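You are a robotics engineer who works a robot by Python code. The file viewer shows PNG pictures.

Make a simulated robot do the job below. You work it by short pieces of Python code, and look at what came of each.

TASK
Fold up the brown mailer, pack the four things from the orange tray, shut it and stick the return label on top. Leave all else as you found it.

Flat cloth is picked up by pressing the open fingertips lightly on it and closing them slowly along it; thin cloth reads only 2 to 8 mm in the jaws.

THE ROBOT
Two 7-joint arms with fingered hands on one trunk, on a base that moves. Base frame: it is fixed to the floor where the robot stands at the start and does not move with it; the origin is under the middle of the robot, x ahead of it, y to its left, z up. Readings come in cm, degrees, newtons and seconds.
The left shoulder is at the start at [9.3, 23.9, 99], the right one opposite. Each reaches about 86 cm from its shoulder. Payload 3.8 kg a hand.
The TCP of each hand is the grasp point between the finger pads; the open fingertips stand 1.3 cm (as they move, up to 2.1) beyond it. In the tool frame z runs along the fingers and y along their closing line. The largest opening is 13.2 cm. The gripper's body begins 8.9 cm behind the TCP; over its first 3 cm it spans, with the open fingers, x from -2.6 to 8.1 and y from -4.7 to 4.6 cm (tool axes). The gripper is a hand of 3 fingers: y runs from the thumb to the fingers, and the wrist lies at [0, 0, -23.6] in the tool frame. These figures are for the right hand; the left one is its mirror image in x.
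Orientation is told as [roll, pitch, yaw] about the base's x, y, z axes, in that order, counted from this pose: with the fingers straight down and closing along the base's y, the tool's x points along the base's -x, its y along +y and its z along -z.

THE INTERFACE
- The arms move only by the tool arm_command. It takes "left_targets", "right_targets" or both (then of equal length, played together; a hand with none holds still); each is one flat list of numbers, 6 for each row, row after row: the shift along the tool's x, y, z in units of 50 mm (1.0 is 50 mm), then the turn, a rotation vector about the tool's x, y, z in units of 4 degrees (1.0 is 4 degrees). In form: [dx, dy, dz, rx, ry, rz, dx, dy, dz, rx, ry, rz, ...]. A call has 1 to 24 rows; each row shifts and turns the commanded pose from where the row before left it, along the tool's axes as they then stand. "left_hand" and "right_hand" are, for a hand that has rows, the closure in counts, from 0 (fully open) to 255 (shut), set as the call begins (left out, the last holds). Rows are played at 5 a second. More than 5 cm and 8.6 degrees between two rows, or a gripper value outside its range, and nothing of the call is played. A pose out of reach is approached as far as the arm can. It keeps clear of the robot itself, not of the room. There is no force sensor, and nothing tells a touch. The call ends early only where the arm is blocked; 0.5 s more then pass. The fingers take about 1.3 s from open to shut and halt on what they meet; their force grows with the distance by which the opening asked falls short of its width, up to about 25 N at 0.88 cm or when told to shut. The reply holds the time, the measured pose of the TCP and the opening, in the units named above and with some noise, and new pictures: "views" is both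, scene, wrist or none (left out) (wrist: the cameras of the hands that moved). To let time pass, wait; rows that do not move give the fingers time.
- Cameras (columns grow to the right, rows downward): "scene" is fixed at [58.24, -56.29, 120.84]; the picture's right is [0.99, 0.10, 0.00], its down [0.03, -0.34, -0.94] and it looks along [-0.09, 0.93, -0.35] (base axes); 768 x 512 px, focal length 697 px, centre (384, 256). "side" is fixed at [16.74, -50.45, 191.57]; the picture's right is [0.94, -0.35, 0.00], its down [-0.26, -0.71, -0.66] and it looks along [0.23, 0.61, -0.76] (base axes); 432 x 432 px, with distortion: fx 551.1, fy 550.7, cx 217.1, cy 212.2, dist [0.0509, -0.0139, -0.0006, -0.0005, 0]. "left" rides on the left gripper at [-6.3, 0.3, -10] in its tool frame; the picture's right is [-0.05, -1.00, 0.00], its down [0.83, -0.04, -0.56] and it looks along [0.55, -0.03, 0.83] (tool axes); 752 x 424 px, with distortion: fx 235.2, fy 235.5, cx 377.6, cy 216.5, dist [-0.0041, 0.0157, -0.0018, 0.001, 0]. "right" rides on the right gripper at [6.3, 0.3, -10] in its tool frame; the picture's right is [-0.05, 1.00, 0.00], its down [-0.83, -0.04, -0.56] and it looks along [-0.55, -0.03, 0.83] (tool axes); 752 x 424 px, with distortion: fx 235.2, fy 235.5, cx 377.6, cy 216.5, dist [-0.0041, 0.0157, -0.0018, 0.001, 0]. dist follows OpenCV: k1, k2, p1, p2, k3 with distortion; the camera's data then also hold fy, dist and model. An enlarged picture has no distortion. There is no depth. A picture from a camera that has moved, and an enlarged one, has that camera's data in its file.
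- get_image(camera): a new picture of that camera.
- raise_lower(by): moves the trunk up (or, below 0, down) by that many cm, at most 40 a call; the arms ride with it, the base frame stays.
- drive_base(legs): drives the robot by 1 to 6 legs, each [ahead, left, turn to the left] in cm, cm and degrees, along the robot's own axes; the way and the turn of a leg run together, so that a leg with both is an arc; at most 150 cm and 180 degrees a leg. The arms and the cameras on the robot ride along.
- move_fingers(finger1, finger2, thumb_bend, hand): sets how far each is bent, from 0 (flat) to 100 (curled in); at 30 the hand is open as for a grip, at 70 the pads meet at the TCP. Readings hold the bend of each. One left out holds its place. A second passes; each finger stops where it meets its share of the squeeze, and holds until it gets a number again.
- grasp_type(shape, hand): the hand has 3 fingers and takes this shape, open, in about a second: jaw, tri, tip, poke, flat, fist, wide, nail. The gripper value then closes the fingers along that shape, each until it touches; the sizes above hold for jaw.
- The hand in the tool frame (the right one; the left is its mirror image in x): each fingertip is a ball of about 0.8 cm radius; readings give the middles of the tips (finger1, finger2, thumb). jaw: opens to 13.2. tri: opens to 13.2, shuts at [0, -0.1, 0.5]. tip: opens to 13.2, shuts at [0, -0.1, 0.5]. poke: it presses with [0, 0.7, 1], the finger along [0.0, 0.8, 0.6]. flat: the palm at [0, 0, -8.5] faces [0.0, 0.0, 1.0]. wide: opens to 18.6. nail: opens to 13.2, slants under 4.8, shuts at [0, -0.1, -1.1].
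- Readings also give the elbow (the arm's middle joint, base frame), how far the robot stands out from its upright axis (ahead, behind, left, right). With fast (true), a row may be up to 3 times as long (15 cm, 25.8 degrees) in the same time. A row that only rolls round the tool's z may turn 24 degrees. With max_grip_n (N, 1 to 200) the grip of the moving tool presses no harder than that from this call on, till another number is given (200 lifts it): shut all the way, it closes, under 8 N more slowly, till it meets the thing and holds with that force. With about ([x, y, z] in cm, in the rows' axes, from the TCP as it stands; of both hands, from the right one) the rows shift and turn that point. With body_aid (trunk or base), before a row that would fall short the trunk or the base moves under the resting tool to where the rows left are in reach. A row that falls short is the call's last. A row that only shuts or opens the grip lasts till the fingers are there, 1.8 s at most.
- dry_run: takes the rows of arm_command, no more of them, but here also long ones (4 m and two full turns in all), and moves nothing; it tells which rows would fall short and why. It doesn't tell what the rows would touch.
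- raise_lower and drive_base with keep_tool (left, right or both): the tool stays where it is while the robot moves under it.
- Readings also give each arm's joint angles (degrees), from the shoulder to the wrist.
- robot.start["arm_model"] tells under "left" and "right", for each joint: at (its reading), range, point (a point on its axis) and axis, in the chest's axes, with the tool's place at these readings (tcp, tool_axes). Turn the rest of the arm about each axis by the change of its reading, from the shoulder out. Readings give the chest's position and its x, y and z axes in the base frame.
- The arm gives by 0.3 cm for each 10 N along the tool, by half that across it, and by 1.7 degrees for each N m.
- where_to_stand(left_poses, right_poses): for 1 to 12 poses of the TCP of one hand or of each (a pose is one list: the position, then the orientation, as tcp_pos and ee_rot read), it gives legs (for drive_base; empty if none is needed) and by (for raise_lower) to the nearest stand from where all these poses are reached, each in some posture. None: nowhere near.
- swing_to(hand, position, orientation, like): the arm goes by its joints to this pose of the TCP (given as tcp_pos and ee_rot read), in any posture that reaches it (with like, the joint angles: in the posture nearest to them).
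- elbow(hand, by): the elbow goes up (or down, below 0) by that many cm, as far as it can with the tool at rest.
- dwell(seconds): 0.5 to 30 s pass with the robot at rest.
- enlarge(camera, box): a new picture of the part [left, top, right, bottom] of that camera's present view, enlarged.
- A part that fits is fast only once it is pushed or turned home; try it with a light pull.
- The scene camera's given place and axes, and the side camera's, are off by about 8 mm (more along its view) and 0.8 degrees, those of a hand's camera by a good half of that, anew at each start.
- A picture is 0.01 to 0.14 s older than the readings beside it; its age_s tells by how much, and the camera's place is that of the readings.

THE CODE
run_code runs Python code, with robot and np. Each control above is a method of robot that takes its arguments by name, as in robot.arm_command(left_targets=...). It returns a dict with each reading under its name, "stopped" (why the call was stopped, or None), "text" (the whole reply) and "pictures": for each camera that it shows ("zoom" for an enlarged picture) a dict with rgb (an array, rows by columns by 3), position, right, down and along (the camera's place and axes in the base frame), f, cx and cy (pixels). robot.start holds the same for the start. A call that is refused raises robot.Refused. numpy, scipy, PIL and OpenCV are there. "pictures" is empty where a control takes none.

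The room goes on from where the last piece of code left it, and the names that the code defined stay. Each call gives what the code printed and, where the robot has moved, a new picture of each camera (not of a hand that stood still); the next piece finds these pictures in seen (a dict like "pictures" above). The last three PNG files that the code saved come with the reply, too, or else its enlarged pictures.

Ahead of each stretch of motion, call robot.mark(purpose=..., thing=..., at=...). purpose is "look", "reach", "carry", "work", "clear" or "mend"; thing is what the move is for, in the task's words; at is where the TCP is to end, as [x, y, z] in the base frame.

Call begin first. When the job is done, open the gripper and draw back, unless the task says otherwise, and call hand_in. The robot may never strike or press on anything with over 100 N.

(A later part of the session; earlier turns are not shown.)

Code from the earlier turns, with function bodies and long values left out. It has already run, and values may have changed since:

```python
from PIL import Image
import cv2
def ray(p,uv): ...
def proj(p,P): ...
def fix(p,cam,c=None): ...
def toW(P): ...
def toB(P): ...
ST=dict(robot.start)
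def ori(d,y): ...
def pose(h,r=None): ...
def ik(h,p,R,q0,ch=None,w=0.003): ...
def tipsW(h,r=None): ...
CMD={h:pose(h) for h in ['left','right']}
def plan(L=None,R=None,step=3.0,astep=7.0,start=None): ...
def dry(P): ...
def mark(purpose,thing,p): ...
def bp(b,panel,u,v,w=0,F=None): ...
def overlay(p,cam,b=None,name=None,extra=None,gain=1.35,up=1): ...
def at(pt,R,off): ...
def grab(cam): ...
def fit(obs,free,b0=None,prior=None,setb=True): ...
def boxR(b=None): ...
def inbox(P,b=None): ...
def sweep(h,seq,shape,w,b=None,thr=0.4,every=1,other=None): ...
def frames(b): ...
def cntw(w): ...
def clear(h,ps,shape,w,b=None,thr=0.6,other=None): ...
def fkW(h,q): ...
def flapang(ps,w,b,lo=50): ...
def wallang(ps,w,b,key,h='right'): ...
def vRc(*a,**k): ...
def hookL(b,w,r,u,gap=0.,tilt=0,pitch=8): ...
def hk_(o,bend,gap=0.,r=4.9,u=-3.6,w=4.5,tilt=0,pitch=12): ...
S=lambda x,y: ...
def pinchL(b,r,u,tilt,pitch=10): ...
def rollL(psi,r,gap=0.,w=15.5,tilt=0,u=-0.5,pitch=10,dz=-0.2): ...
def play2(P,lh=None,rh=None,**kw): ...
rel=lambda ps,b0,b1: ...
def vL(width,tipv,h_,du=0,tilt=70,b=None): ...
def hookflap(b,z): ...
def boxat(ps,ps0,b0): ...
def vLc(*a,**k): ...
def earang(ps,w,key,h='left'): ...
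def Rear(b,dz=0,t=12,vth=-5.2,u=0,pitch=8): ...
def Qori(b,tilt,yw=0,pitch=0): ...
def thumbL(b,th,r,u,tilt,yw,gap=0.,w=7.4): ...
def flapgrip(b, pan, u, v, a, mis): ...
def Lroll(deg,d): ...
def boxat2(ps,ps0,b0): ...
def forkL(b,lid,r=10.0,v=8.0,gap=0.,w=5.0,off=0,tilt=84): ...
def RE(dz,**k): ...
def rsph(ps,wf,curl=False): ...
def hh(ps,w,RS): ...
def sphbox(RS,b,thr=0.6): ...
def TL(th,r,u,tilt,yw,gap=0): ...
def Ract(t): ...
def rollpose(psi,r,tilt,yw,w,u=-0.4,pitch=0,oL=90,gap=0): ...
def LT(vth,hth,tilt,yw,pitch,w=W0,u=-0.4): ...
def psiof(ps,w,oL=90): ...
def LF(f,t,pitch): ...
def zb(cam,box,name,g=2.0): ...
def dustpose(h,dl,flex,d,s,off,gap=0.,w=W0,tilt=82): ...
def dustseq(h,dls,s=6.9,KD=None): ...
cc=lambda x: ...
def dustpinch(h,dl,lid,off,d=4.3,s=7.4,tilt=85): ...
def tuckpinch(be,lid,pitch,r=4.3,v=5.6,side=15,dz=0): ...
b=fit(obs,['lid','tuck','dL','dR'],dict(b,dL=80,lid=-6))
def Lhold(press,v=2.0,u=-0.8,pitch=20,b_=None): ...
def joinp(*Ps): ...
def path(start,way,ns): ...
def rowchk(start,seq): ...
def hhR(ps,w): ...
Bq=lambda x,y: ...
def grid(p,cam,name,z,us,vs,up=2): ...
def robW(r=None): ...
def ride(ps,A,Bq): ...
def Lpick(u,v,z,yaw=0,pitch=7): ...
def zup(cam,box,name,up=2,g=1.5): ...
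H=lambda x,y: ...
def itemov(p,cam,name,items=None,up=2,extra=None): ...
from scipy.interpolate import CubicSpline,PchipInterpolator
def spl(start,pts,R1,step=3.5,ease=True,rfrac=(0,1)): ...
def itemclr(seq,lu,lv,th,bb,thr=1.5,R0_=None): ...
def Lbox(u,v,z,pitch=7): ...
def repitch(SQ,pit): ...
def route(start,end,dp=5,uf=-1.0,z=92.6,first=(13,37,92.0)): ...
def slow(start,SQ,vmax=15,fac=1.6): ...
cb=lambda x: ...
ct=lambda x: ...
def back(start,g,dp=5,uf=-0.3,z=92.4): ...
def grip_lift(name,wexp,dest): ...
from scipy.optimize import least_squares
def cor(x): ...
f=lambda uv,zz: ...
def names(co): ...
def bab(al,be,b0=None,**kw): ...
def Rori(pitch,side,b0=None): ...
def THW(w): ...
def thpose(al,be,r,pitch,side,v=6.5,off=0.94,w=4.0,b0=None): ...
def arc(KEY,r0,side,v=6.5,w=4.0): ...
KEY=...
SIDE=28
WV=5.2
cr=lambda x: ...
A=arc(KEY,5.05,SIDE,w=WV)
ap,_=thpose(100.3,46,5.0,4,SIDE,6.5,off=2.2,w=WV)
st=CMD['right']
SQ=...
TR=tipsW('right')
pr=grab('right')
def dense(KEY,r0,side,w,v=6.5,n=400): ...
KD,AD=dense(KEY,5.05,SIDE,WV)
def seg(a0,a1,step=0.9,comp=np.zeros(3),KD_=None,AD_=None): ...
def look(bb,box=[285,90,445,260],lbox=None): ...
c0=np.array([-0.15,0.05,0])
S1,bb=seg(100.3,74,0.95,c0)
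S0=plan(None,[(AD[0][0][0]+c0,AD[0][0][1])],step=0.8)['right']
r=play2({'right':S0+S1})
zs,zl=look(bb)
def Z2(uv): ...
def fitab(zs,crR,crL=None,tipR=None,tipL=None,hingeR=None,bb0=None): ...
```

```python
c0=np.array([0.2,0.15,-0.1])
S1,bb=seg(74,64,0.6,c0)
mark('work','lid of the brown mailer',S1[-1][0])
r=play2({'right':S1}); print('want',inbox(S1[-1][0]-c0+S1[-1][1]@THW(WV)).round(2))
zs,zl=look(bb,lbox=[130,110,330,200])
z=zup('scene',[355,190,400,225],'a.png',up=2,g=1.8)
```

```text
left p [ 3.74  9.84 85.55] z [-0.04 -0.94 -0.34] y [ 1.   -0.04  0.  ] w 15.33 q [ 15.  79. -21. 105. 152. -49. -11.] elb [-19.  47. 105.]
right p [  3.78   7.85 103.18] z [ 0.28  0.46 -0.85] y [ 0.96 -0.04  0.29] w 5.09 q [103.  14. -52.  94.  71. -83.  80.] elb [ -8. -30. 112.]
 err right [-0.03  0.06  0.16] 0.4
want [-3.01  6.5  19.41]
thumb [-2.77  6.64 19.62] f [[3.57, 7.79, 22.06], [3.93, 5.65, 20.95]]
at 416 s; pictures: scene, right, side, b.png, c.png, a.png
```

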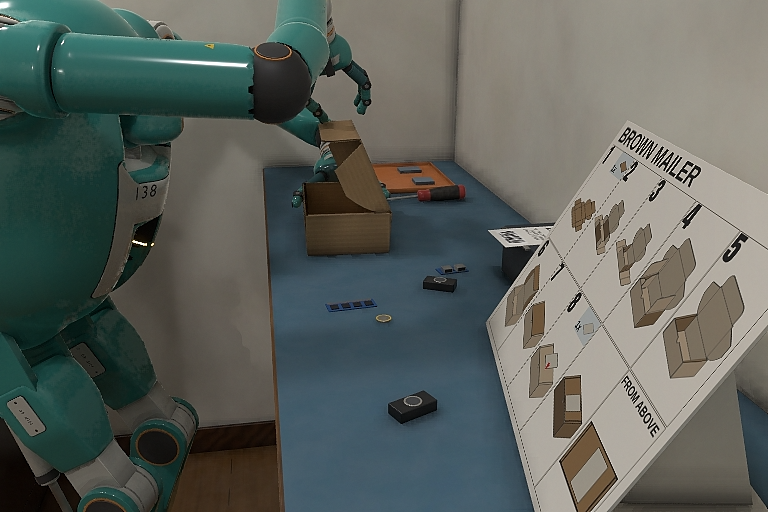

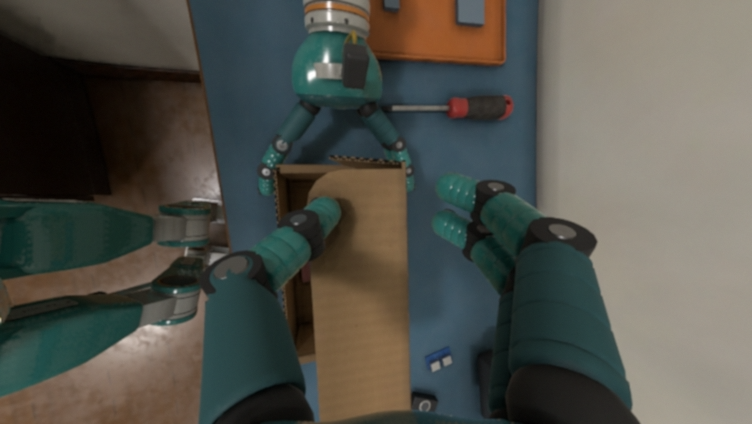

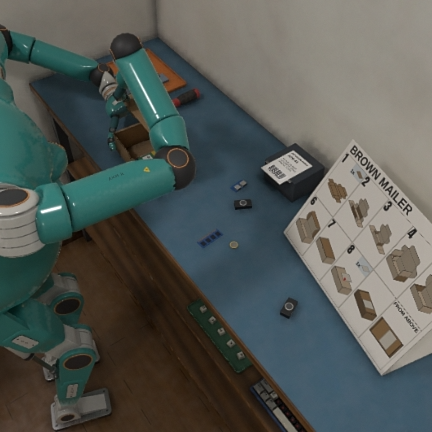

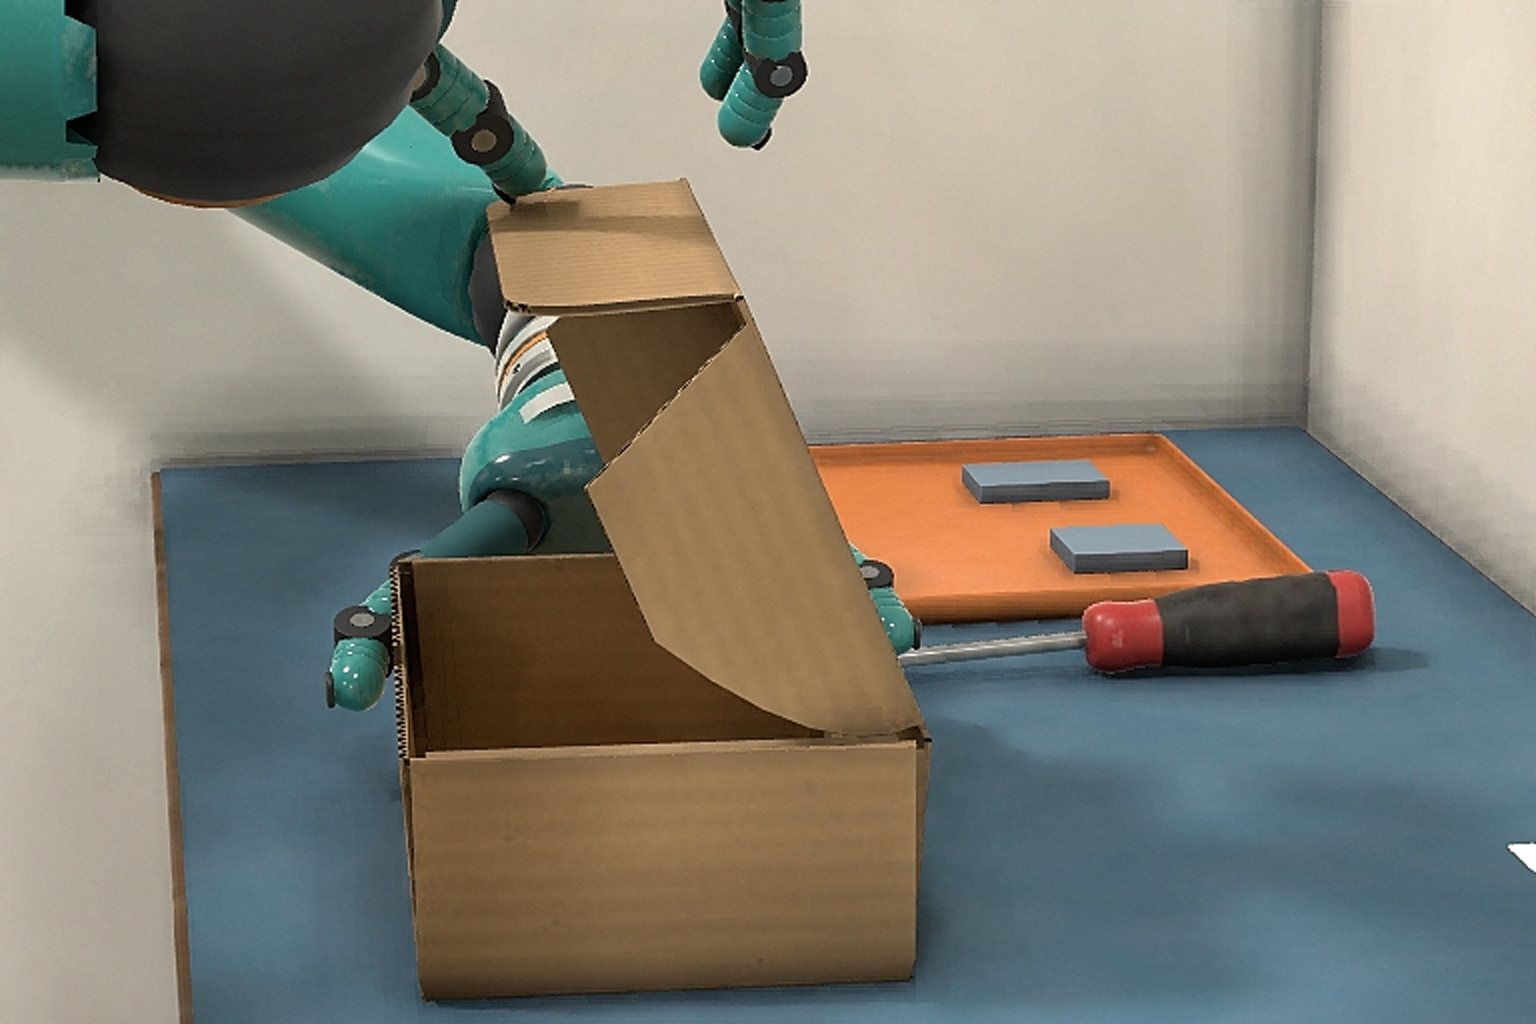

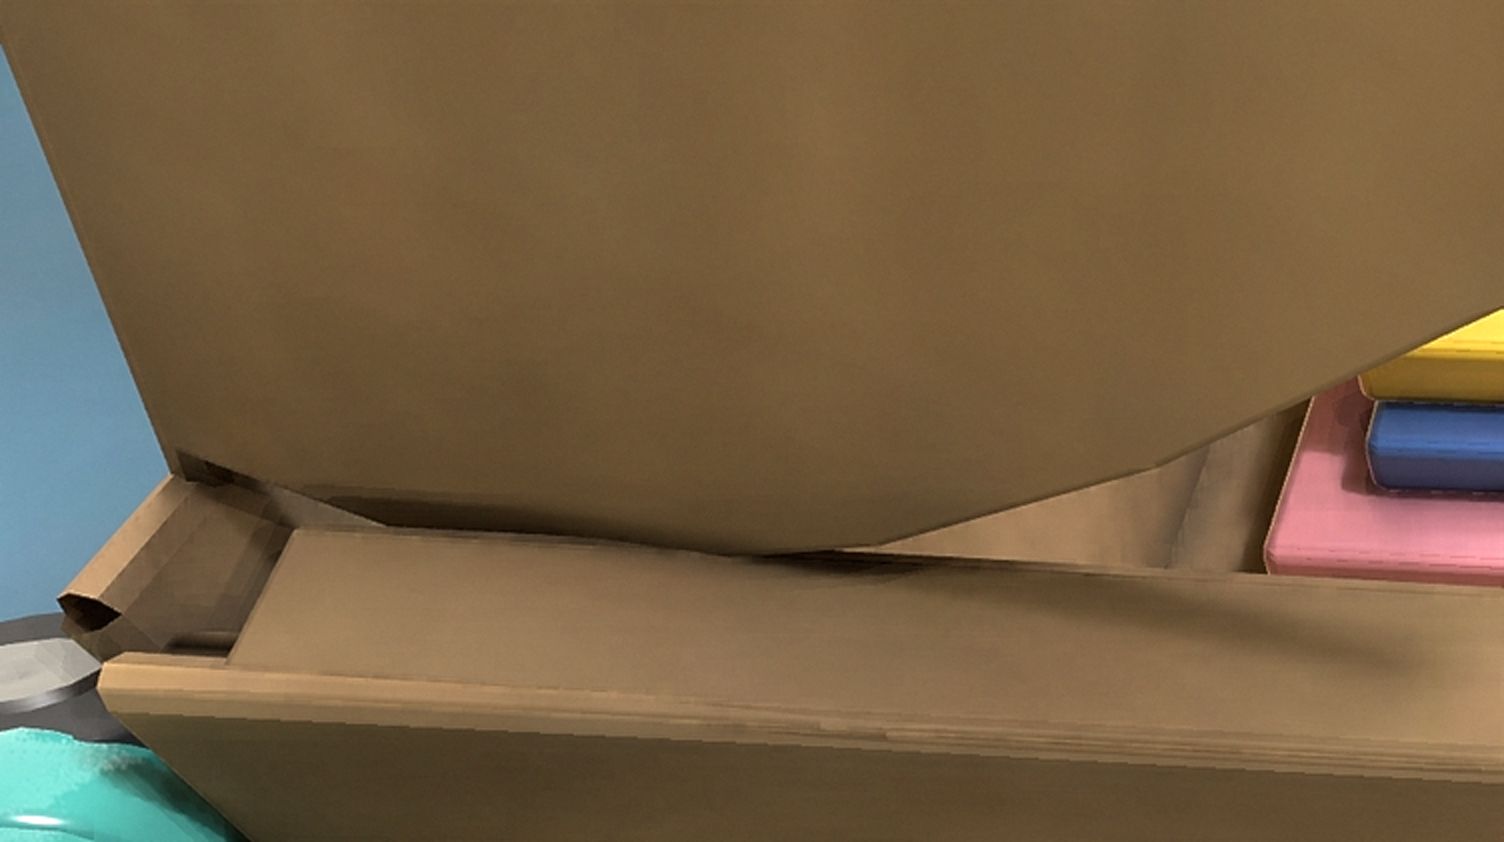

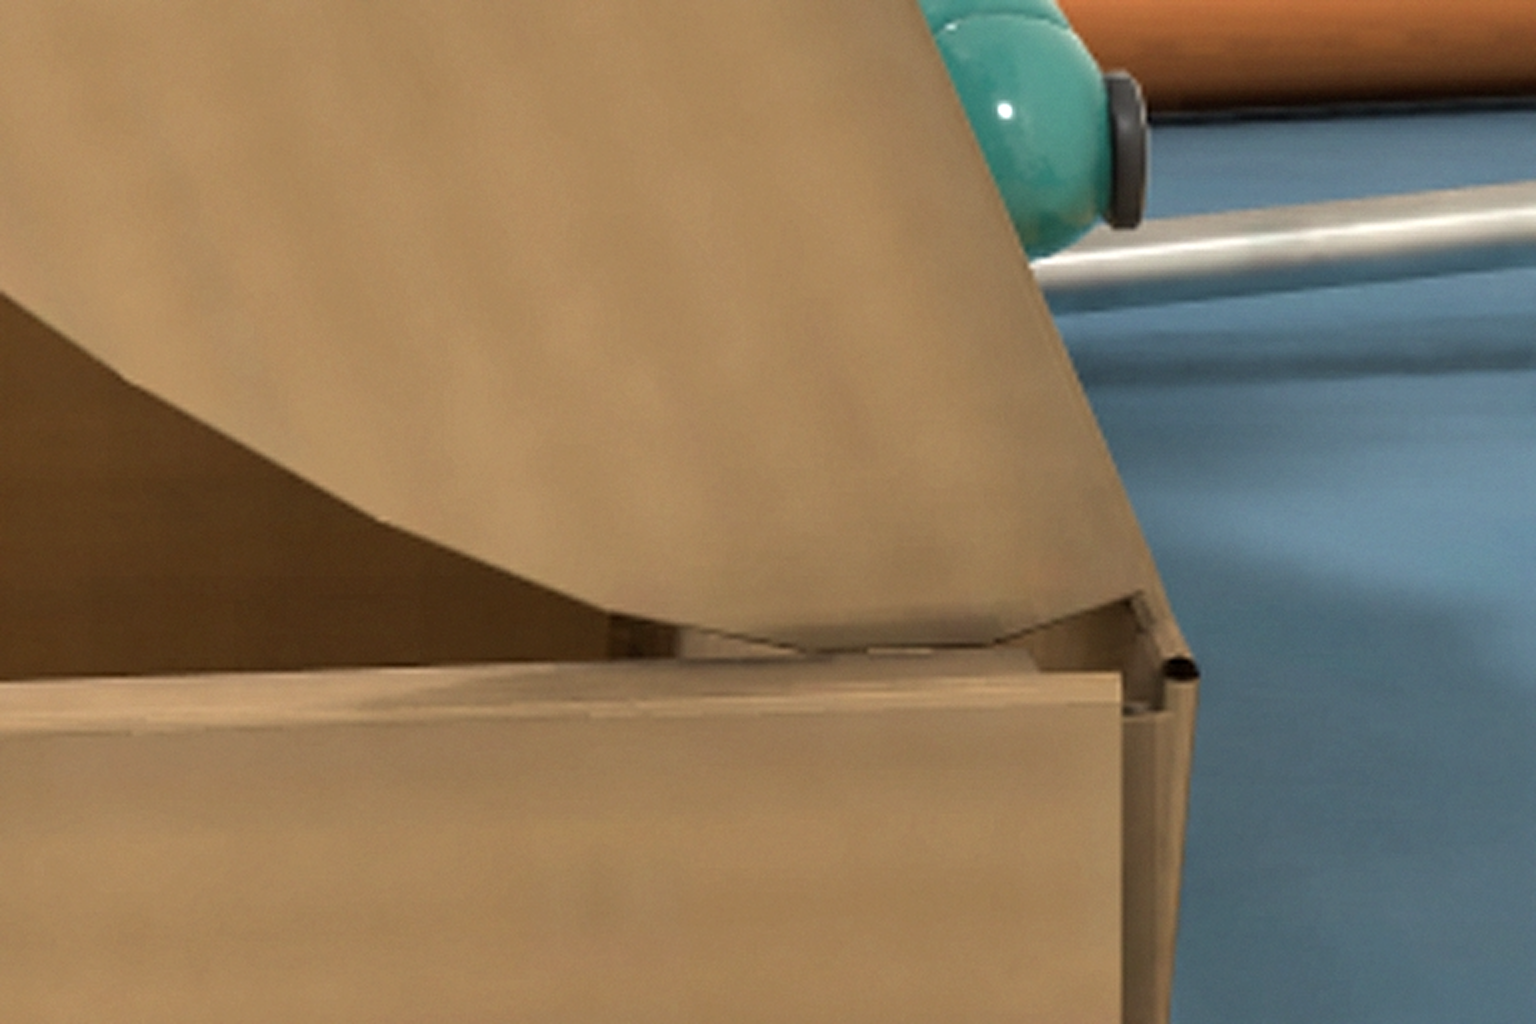

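```python
bf=fitab(zs,(740,297),(685,180),(503,300),(487,207),(928,741),bb)
z=zup('right',[270,130,430,220],'a.png',up=2,g=1.8)
z=zup('left',[170,140,270,196],'b.png',up=2,g=2.2)
pl=grab('left'); overlay(pl,'left',dict(bf,dL=77,dR=74),'c.png',up=2,gain=1.6)
```

```text
{'lid': np.float64(25.6), 'tuck': np.float64(71.42), 'B': np.float64(86.25)} res cm [0.12 0.21 0.18 0.1  0.08]
alpha 68.2 beta 71.4 thumb r,v,w [ 5.02  6.64 -1.2 ] tip [-3.73  0.   18.5 ]
at 416 s; pictures: a.png, b.png, c.png
```

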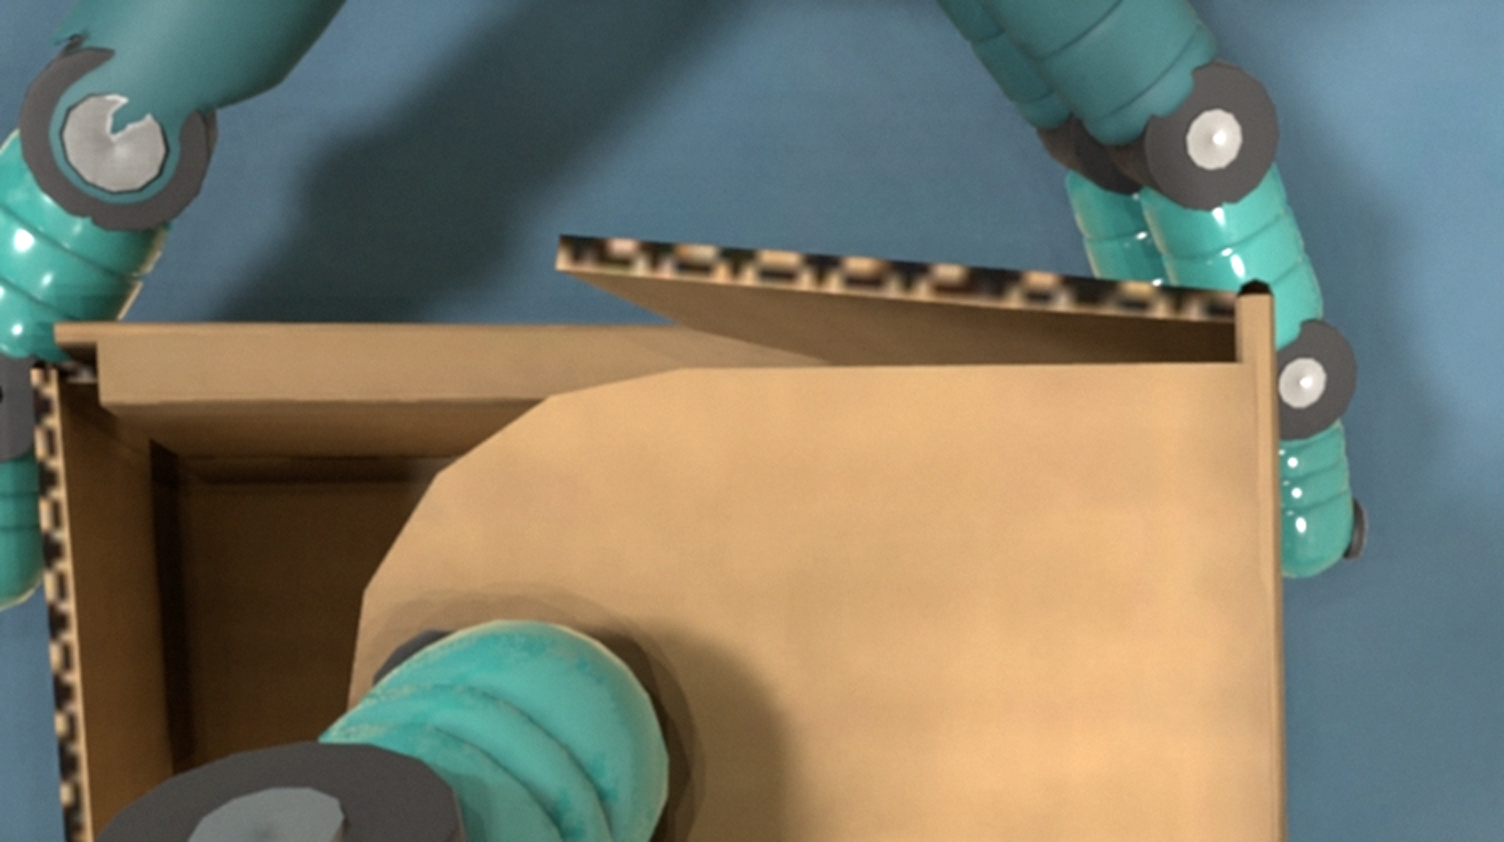

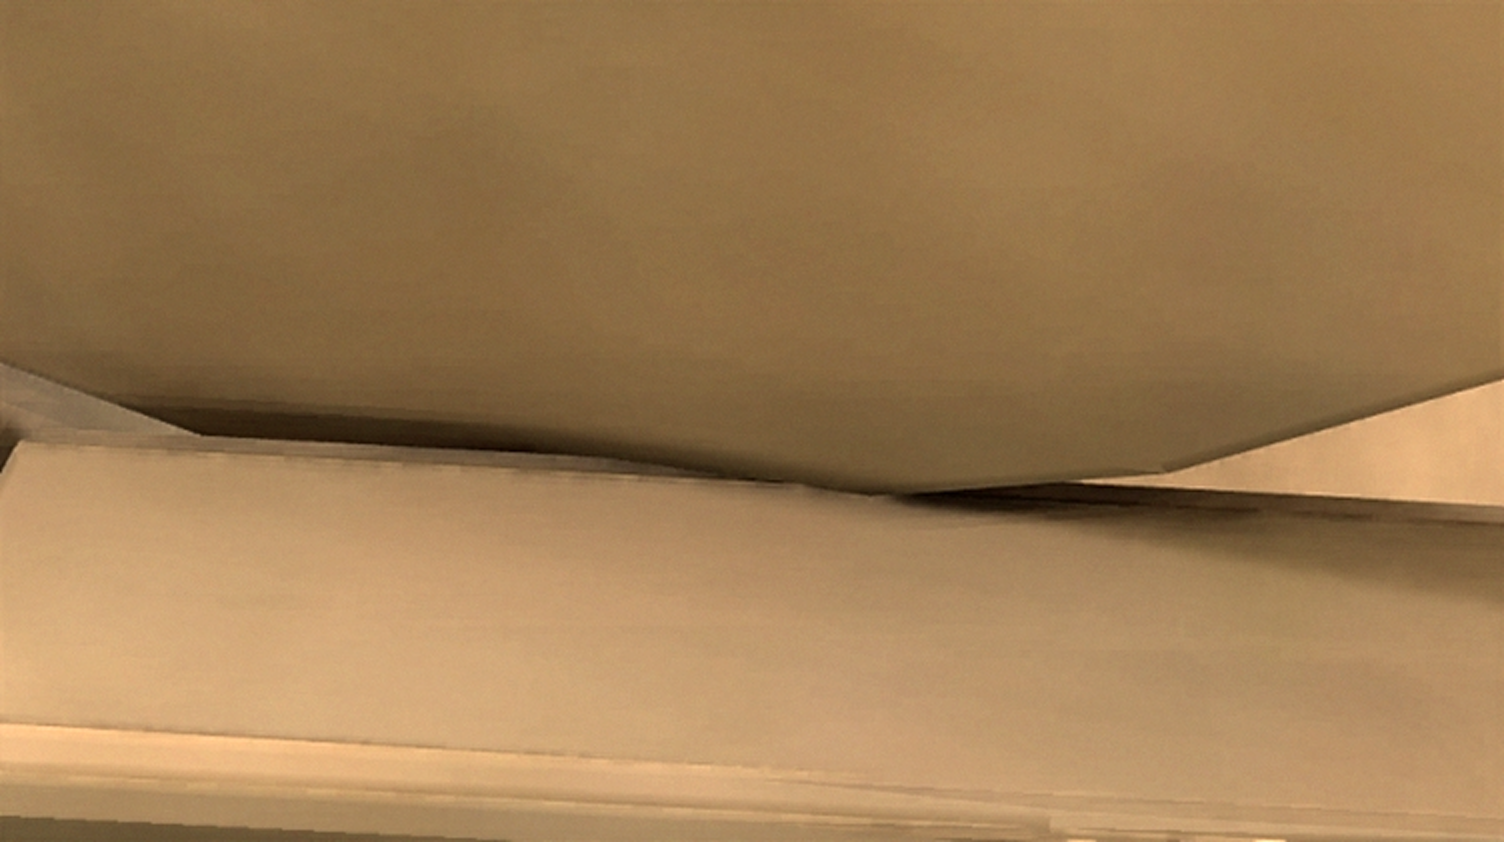

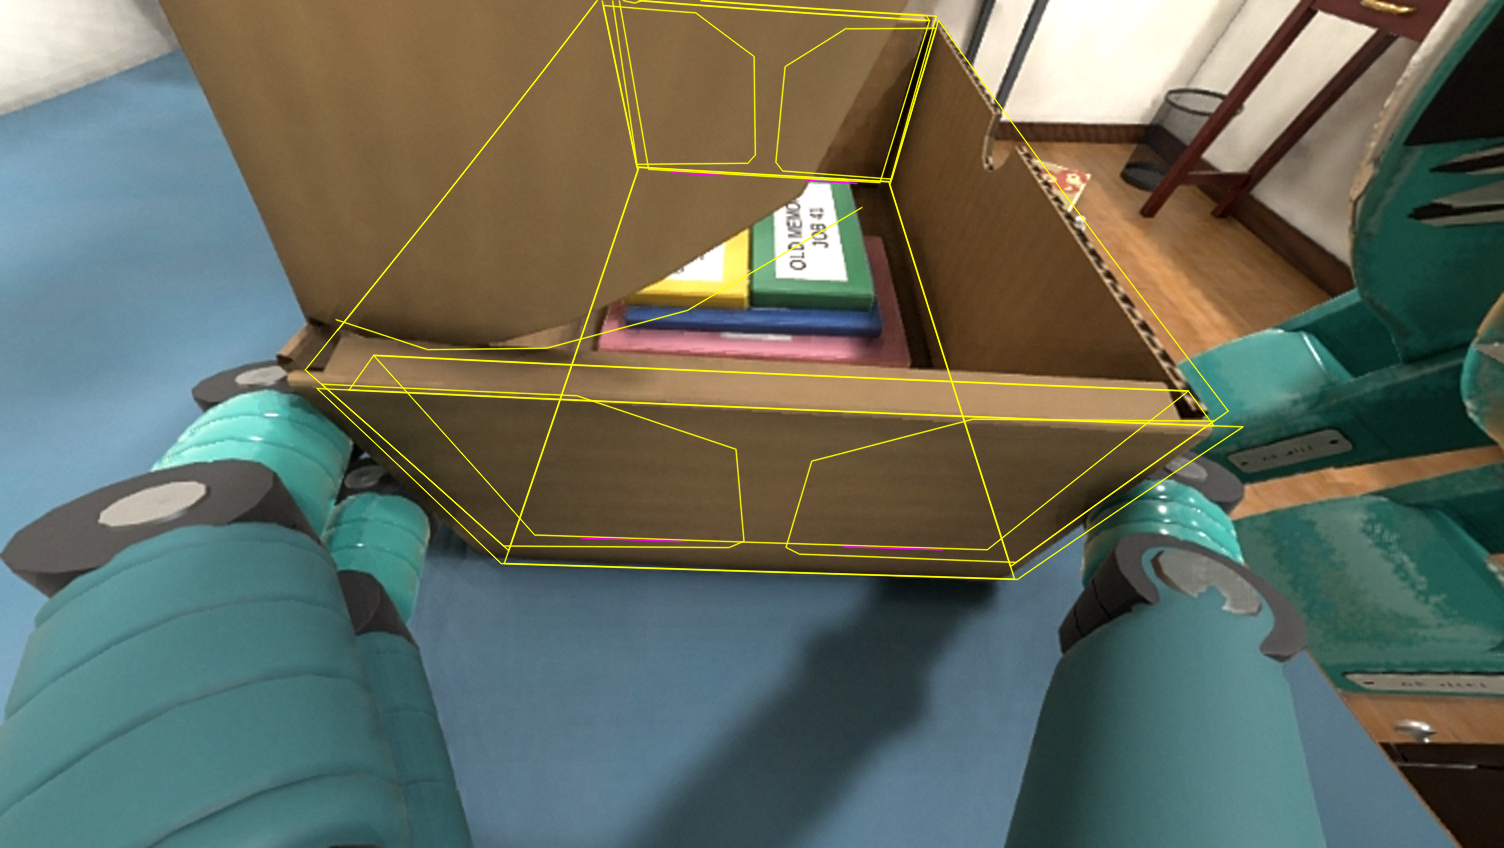

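```python
zsf=robot.enlarge(camera='scene',box=[355,190,400,225])['pictures']['zoom']; qs=fix(zsf,'scene')
def onpanel(q,uv,bb,pan,w=0):
    o,d=ray(q,uv); o2=toW(o); d2=toW(o+d)-o2; Fm=frames(bb)[pan]; ol=(o2-Fm[:3,3])@Fm[:3,:3]; dl=d2@Fm[:3,:3]; return ol+dl*(w-ol[2])/dl[2]
for dR_ in (74,80):
    b2=dict(bf,dR=dR_); H=onpanel(qs,Z2((1140,597)),b2,'dR',-0.14)
    V=np.array([onpanel(qs,Z2(uv),b2,'dR',-0.14) for uv in [(1135,597),(995,643),(810,650),(608,610),(378,518),(128,380)]])
    print(dR_,np.c_[V[:,0]-13.4,-V[:,1]-9.6].round(2).tolist())
b2=dict(bf,dR=74); V=np.array([onpanel(qs,Z2(uv),b2,'dR',-0.14) for uv in [(1135,597),(995,643),(810,650),(608,610),(378,518),(128,380)]]); SD=np.c_[V[:,0]-13.4,-V[:,1]-9.6]; SD[:,1]-=SD[0,1]-0.14
ql=fix(zl,'left')
for al,obs in ((70.9,{0:(168,450),3:(850,520),4:(1113,428),5:(1465,228)}),(68.2,{0:(175,450),3:(880,545),4:(1155,467)})):
    def res(x):
        bb_=dict(bf,lid=180-al-bf['B'],dL=x[0]); Pn=np.array([bp(bb_,'dL',13.4+SD[i,0],9.6+SD[i,1],-0.14) for i in obs])+[x[1],0,x[2]]
        return (proj(ql,toB(Pn))-Z2(list(obs.values()))).ravel()
    s=least_squares(res,[77,0,0]); print(al,s.x.round(2),s.fun.round(1))
qr=fix(robot.enlarge(camera='right',box=[270,130,430,220])['pictures']['zoom'],'right')
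def res(x):
    bb_=dict(bf,dL=x[0]); Pn=np.array([bp(bb_,'dL',25.7,9.74,0),bp(bb_,'dL',23.55,15.5,0)])+[x[1],x[2],0]
    return (proj(qr,toB(Pn))-Z2([(1236,306),(559,252)])).ravel()
s=least_squares(res,[77,0,0]); print('R cam',s.x.round(2),s.fun.round(1))
```

```text
74 [[0.19, 0.14], [0.35, 1.0], [0.83, 2.01], [1.59, 3.0], [2.7, 4.02], [4.07, 5.01]]
80 [[0.19, 0.12], [0.31, 0.96], [0.76, 1.95], [1.49, 2.92], [2.57, 3.91], [3.92, 4.89]]
70.9 [75.88  0.42  0.18] [-15.    2.  -10.9   6.7   1.6   3.9  17.5   1.1]
68.2 [75.93  0.32  0.24] [-9.4 -2.8 -3.5  4.2 11.2  3.9]
R cam [79.47  0.06 -0.01] [ 3.3  0.4 -3.5 -0.4]
at 416 s; pictures: 774_zoom.png, 775_zoom.png
```

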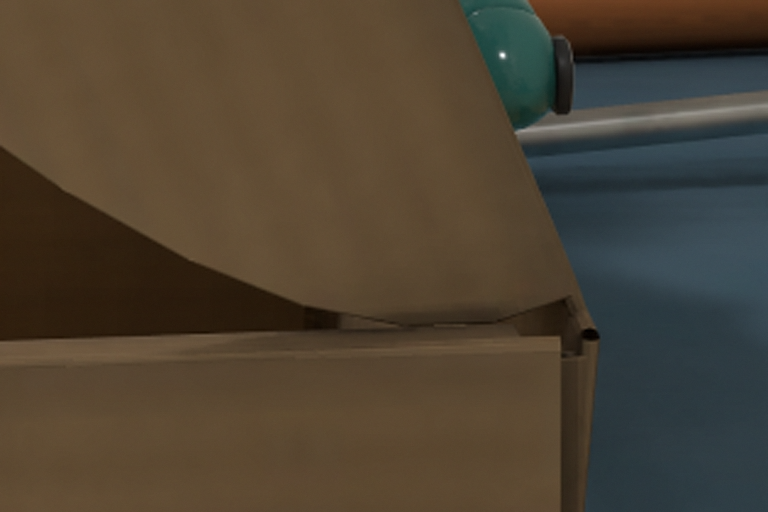

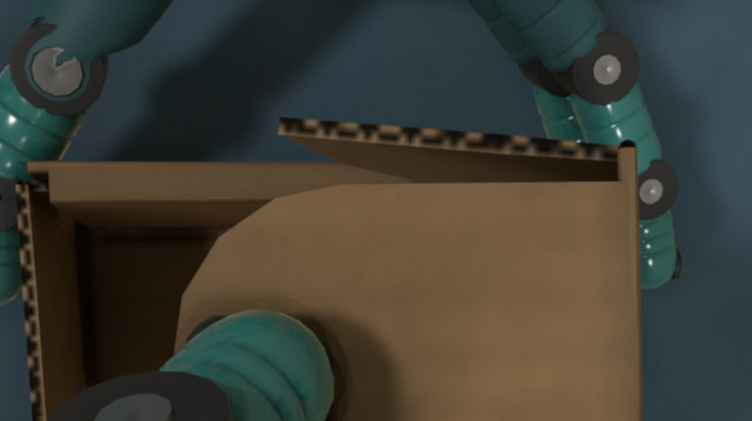

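```python
def pf(al,dl,B=86.25):
    bb_=dict(bf,B=B,lid=180-al-B,dL=dl); return 2*proj(ql,toB(np.array([bp(bb_,'dL',13.4+SD[i,0],9.6+SD[i,1],-0.14) for i in (0,3,4)])+[0.35,0,0.2]))
for da,dd in ((-2.7,0),(-2.7,1),(-2.7,2),(-2.7,4),(-2,0),(-3.5,2)): print(da,dd,(pf(70.9+da,78+dd)-pf(70.9,78,86.0)).round(0).tolist())
print('obs (7,0),(30,25),(42,39)')
for al in (68.2,66,64,62,60,57):
    bb_=dict(bf,lid=180-al-bf['B'],dL=78); Pn=inbox(np.array([bp(bb_,'dL',13.4+s_,9.6+d_,-0.14) for s_,d_ in SD]),b); print(al,Pn[:,2].round(2),Pn[:,1].round(2))
```

```text
-2.7 0 [[10.0, 2.0], [31.0, 32.0], [43.0, 53.0]]
-2.7 1 [[12.0, 2.0], [39.0, 24.0], [52.0, 41.0]]
-2.7 2 [[13.0, 1.0], [47.0, 15.0], [62.0, 29.0]]
-2.7 4 [[15.0, 1.0], [63.0, -2.0], [79.0, 6.0]]
-2 0 [[10.0, 1.0], [25.0, 24.0], [34.0, 39.0]]
-3.5 2 [[14.0, 2.0], [53.0, 25.0], [70.0, 45.0]]
obs (7,0),(30,25),(42,39)
68.2 [6.82 6.65 6.73 7.08 7.74 8.66] [ 9.77  9.95 10.16 10.36 10.57 10.78]
66 [6.82 6.61 6.65 6.96 7.56 8.42] [ 9.77  9.95 10.16 10.36 10.57 10.78]
64 [6.81 6.58 6.58 6.84 7.4  8.21] [ 9.77  9.95 10.16 10.36 10.57 10.78]
62 [6.8  6.54 6.5  6.73 7.24 7.99] [ 9.77  9.95 10.16 10.36 10.57 10.78]
60 [6.8  6.51 6.43 6.61 7.07 7.77] [ 9.77  9.95 10.16 10.36 10.57 10.78]
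57 [6.79 6.46 6.32 6.44 6.82 7.45] [ 9.77  9.95 10.16 10.36 10.57 10.78]
at 416 s; pictures: none, as the robot has not moved
```

```python
b['B']=86.25; b['dL']=78.5; b['dR']=74
def lidax(al):
    a=np.radians(al); Rb=boxR(b); return bp(b,'B',13.4,0,0),Rb@[-np.cos(a),0,np.sin(a)],Rb@[np.sin(a),0,np.cos(a)],Rb@[0,1.,0]
WL=3.8
def Lcorner(al,tv,s=8.3,psi=26,tilt=72,w=WL,gap=0.0):
    H,l_,m_,v_=lidax(al); ps_,t_=np.radians([psi,tilt])
    y=m_*np.cos(ps_)-v_*np.sin(ps_); z0=-v_*np.cos(ps_)-m_*np.sin(ps_); R=ori(z0*np.sin(t_)-l_*np.cos(t_),y)
    th=THW(w); fo=min((R@(np.array([x,w/2+0.8,th[2]])-th))@m_ for x in (-1.2,1.2))
    return at(H+s*l_+(0.94+gap-fo)*m_+tv*v_,R,th)
def Rflap(al,tv,s=8.0,d=4.0,pitch=17):
    H,l_,m_,v_=lidax(al); return at(H+s*l_-d*m_-tv*v_,Rori(pitch,SIDE),THW(WV))
bs=lambda al,be,dl,dr: dict(b,lid=180-al-b['B'],tuck=be,dL=dl,dR=dr)
q0=ST['left_joint angles']; q1=ST['right_joint angles']
for al,tv,be,dl,dr in ((72,11.5,50,78.5,74),(72,10.2,48,95,95),(60,10.2,48,95,95),(50,10.2,48,95,95)):
    ps=Lcorner(al,tv); q0,e_,el=ik('left',*ps,q0); pr_=Rflap(al,tv if tv<11 else 12.3); q1,e1,el1=ik('right',*pr_,q1); bb=bs(al,be,dl,dr)
    print(al,tv,ps[0].round(1),ps[1][:,2].round(2),q0.round(0),round(e_,2),el.round(0),clear('left',ps,'wide',WL,bb,1.0))
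    print('     R',pr_[0].round(1),q1.round(0),round(e1,2),el1.round(0),clear('right',pr_,'wide',WV,bb,1.5))
# left hand: from the hold to the corner
st=CMD['left']; E0=Lcorner(72,11.6); bn=bs(68.2,71.4,78.5,74)
B1=[(st[0]-st[1][:,2]*x+[0,0,0.15*x],st[1]) for x in (0.4,1.6,3.2)]
B2=spl(B1[-1],[B1[-1][0]+[0.6,2.0,3.2],E0[0]+[0.6,4.0,-1.2],E0[0]+[0.25,2.0,0]],E0[1],step=1.6,ease=False)
B3=plan([E0],None,step=0.7,start={'left':B2[-1]})['left']
wl=[16.6]*3+list(np.maximum(16.6-2.6*np.arange(1,len(B2)+1),WL))+[WL]*len(B3)
for ps,w_ in zip(B1+B2+B3,wl): print(ps[0].round(1),round(w_,1),clear('left',ps,'wide',w_,bn,1.5,('right',*pose('right'),'wide',WV)))
print(rowchk(st,B1+B2+B3)); r=dry({'left':B1+B2+B3})
```

```text
72 11.5 [ 7.1 12.  96.6] [-0.33 -0.84 -0.42] [ 39.  81. -21.  92. 147. -80. -16.] 0.0 [-12.  45. 108.] {'lid': ('f1_tip', 0.0), 'dL': ('th_tip', 0.13)}
     R [  6.8 -11.3  96.7] [ 84.  39. -46. 107.  77. -80.  61.] 0.0 [-15. -46. 106.] {'dR': ('th_tip', 0.58)}
72 10.2 [ 7.  10.7 96.6] [-0.33 -0.84 -0.42] [ 40.  80. -22.  93. 146. -79. -14.] 0.0 [-12.  44. 108.] {'lid': ('f1_tip', 0.0), 'dL': ('th_tip', -0.06)}
     R [ 6.9 -9.2 96.7] [ 86.  37. -47. 106.  75. -80.  63.] 0.0 [-14. -44. 106.] {'dR': ('th_tip', -0.0)}
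60 10.2 [ 5.5 10.8 95.7] [-0.24 -0.85 -0.48] [ 30.  84. -15. 102. 144. -70. -23.] 0.0 [-14.  46. 109.] {'lid': ('f1_tip', -0.0), 'dL': ('th_tip', -0.06)}
     R [ 5.7 -9.2 95.3] [ 84.  37. -48. 109.  74. -79.  65.] 0.0 [-14. -45. 105.] {'dR': ('th_tip', -0.0)}
50 10.2 [ 4.4 10.8 94.7] [-0.15 -0.85 -0.5 ] [ 19.  86.  -7. 109. 141. -62. -31.] 0.0 [-17.  48. 110.] {'lid': ('f1_tip', 0.0), 'dL': ('th_tip', -0.06)}
     R [ 5.  -9.1 93.9] [ 82.  37. -49. 110.  72. -78.  65.] 0.0 [-15. -45. 104.] {'dR': ('th_tip', -0.0)}
[ 3.8 10.4 85.7] 16.6 {'F': ('th_d', 0.22), 'B': ('f1_d', 0.42), 'lid': ('f1_d', 1.08), 'eBL': ('f1_d', 0.42), 'eFL': ('th_d', 0.22), 'dL': ('f1_d', 1.25), 'oL': ('th_d', 0.04), 'bL': ('f1_m', 1.08), 'iL': ('th_d', 0.86)}
[ 3.9 11.5 86.3] 16.6 {'F': ('th_d', 0.98), 'B': ('f1_d', 1.0), 'eBL': ('f1_d', 1.0), 'eFL': ('th_d', 0.98), 'oL': ('th_d', 0.77), 'bL': ('f1_d', 1.45)}
[ 3.9 13.  87.1] 16.6 {'oL': ('th_tip', 1.49)}
[ 4.  13.9 88.4] 14.0 {'F': ('th_tip', 1.41), 'B': ('f1_tip', 0.65), 'lid': ('f1_tip', 1.23), 'eBL': ('f1_tip', 0.83), 'eFL': ('th_tip', 1.41), 'dL': ('f1_tip', 1.28), 'oL': ('f1_tip', 0.72), 'bL': ('f1_tip', 1.08), 'iL': ('f1_tip', 1.39)}
[ 4.3 14.7 89.7] 11.4 {'B': ('f2_tip', 1.1), 'lid': ('f1_tip', 1.21), 'eBL': ('f2_tip', 1.12), 'dL': ('f1_tip', 1.26), 'oL': ('f2_tip', 0.8), 'bL': ('f2_tip', 0.95)}
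[ 4.8 15.2 91. ] 8.8 {}
[ 5.7 15.6 92.3] 6.2 {}
[ 6.6 15.9 93.5] 3.8 {}
[ 7.5 16.1 94.8] 3.8 {}
[ 7.6 15.5 96. ] 3.8 {}
[ 7.3 14.1 96.6] 3.8 {'lid': ('f1_tip', 1.17), 'dL': ('f1_tip', 1.2)}
[ 7.2 13.4 96.6] 3.8 {'lid': ('f1_tip', 0.82), 'dL': ('f1_tip', 0.84)}
[ 7.1 12.8 96.6] 3.8 {'lid': ('f1_tip', 0.68), 'dL': ('f1_tip', 0.68)}
[ 7.1 12.1 96.6] 3.8 {'lid': ('f1_tip', 0.62), 'dL': ('th_tip', 0.34)}
(np.float64(1.7), np.float64(3.9))
every row is in reach
left fingertips at the last pose, as now bent (base frame): [[49.1, 71.7, 100.1], [49.4, 72.4, 97.7], [33.7, 76.2, 94.4]]
at 416 s; pictures: scene, side
```

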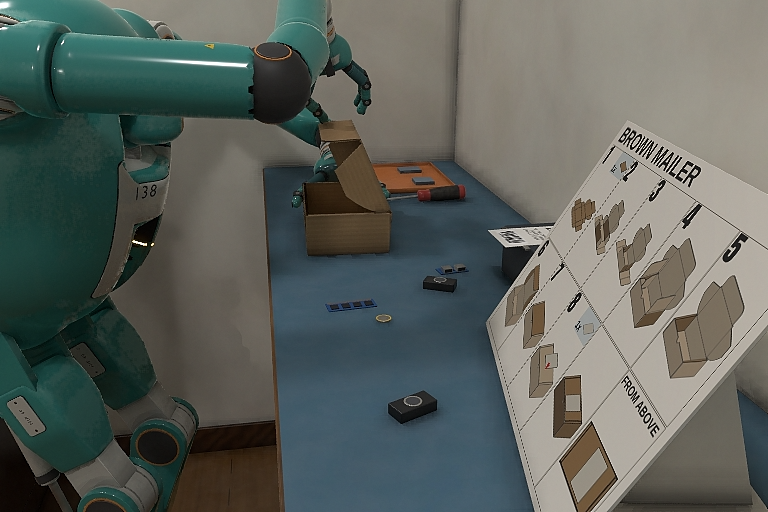

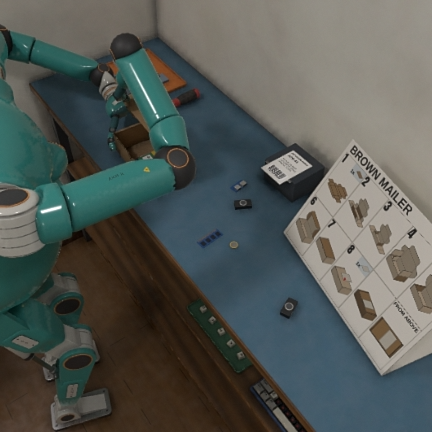

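```python
cL=np.array([0.15,0.08,-0.05]); cl=lambda x:(x[0]+cL,x[1])
B1=[(st[0]-st[1][:,2]*x+[0,0,0.15*x],st[1]) for x in (0.1,1.2,2.8,4.4)]
B2=spl(B1[-1],[B1[-1][0]+[0.5,1.6,3.0],E0[0]+[0.7,4.2,-1.3],cl(E0)[0]+[0.3,2.0,0]],E0[1],step=1.7,ease=False)
B3=plan([cl(E0)],None,step=0.7,start={'left':B2[-1]})['left']
mark('mend','left dust flap of the brown mailer',B3[-1][0])
r=play2({'left':B1},lh=cntw(17.0),max_grip_n=200,quiet=True)
r=play2({'left':B2+B3},lh=cntw(WL)); TL=tipsW('left'); print(inbox(TL).round(2).tolist(), inbox(E0[0]+E0[1]@THW(WL)).round(2))
zs=robot.enlarge(camera='scene',box=[285,90,445,260])['pictures']['zoom']; overlay(zs,'scene',bn,'a.png',up=2,gain=1.7,extra=TL)
z=zup('right',[250,100,470,230],'b.png',up=2,g=1.8)
```

```text
left p [ 7.06 11.99 96.65] z [-0.33 -0.85 -0.42] y [ 0.84 -0.47  0.28] w 4.09 q [ 35.  74. -10.  91. 138. -86. -10.] elb [-13.  44. 104.]
right p [  3.72   7.69 103.15] z [ 0.27  0.46 -0.85] y [ 0.96 -0.03  0.29] w 5.13 q [103.  15. -52.  95.  72. -82.  80.] elb [ -9. -30. 112.]
 err left [-0.15 -0.2   0.1 ] 0.2
[[5.14, 8.77, 16.03], [6.23, 9.49, 13.95], [0.64, 11.83, 13.38]] [ 0.92 11.6  13.39]
at 419 s; pictures: scene, left, side, a.png, b.png
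```

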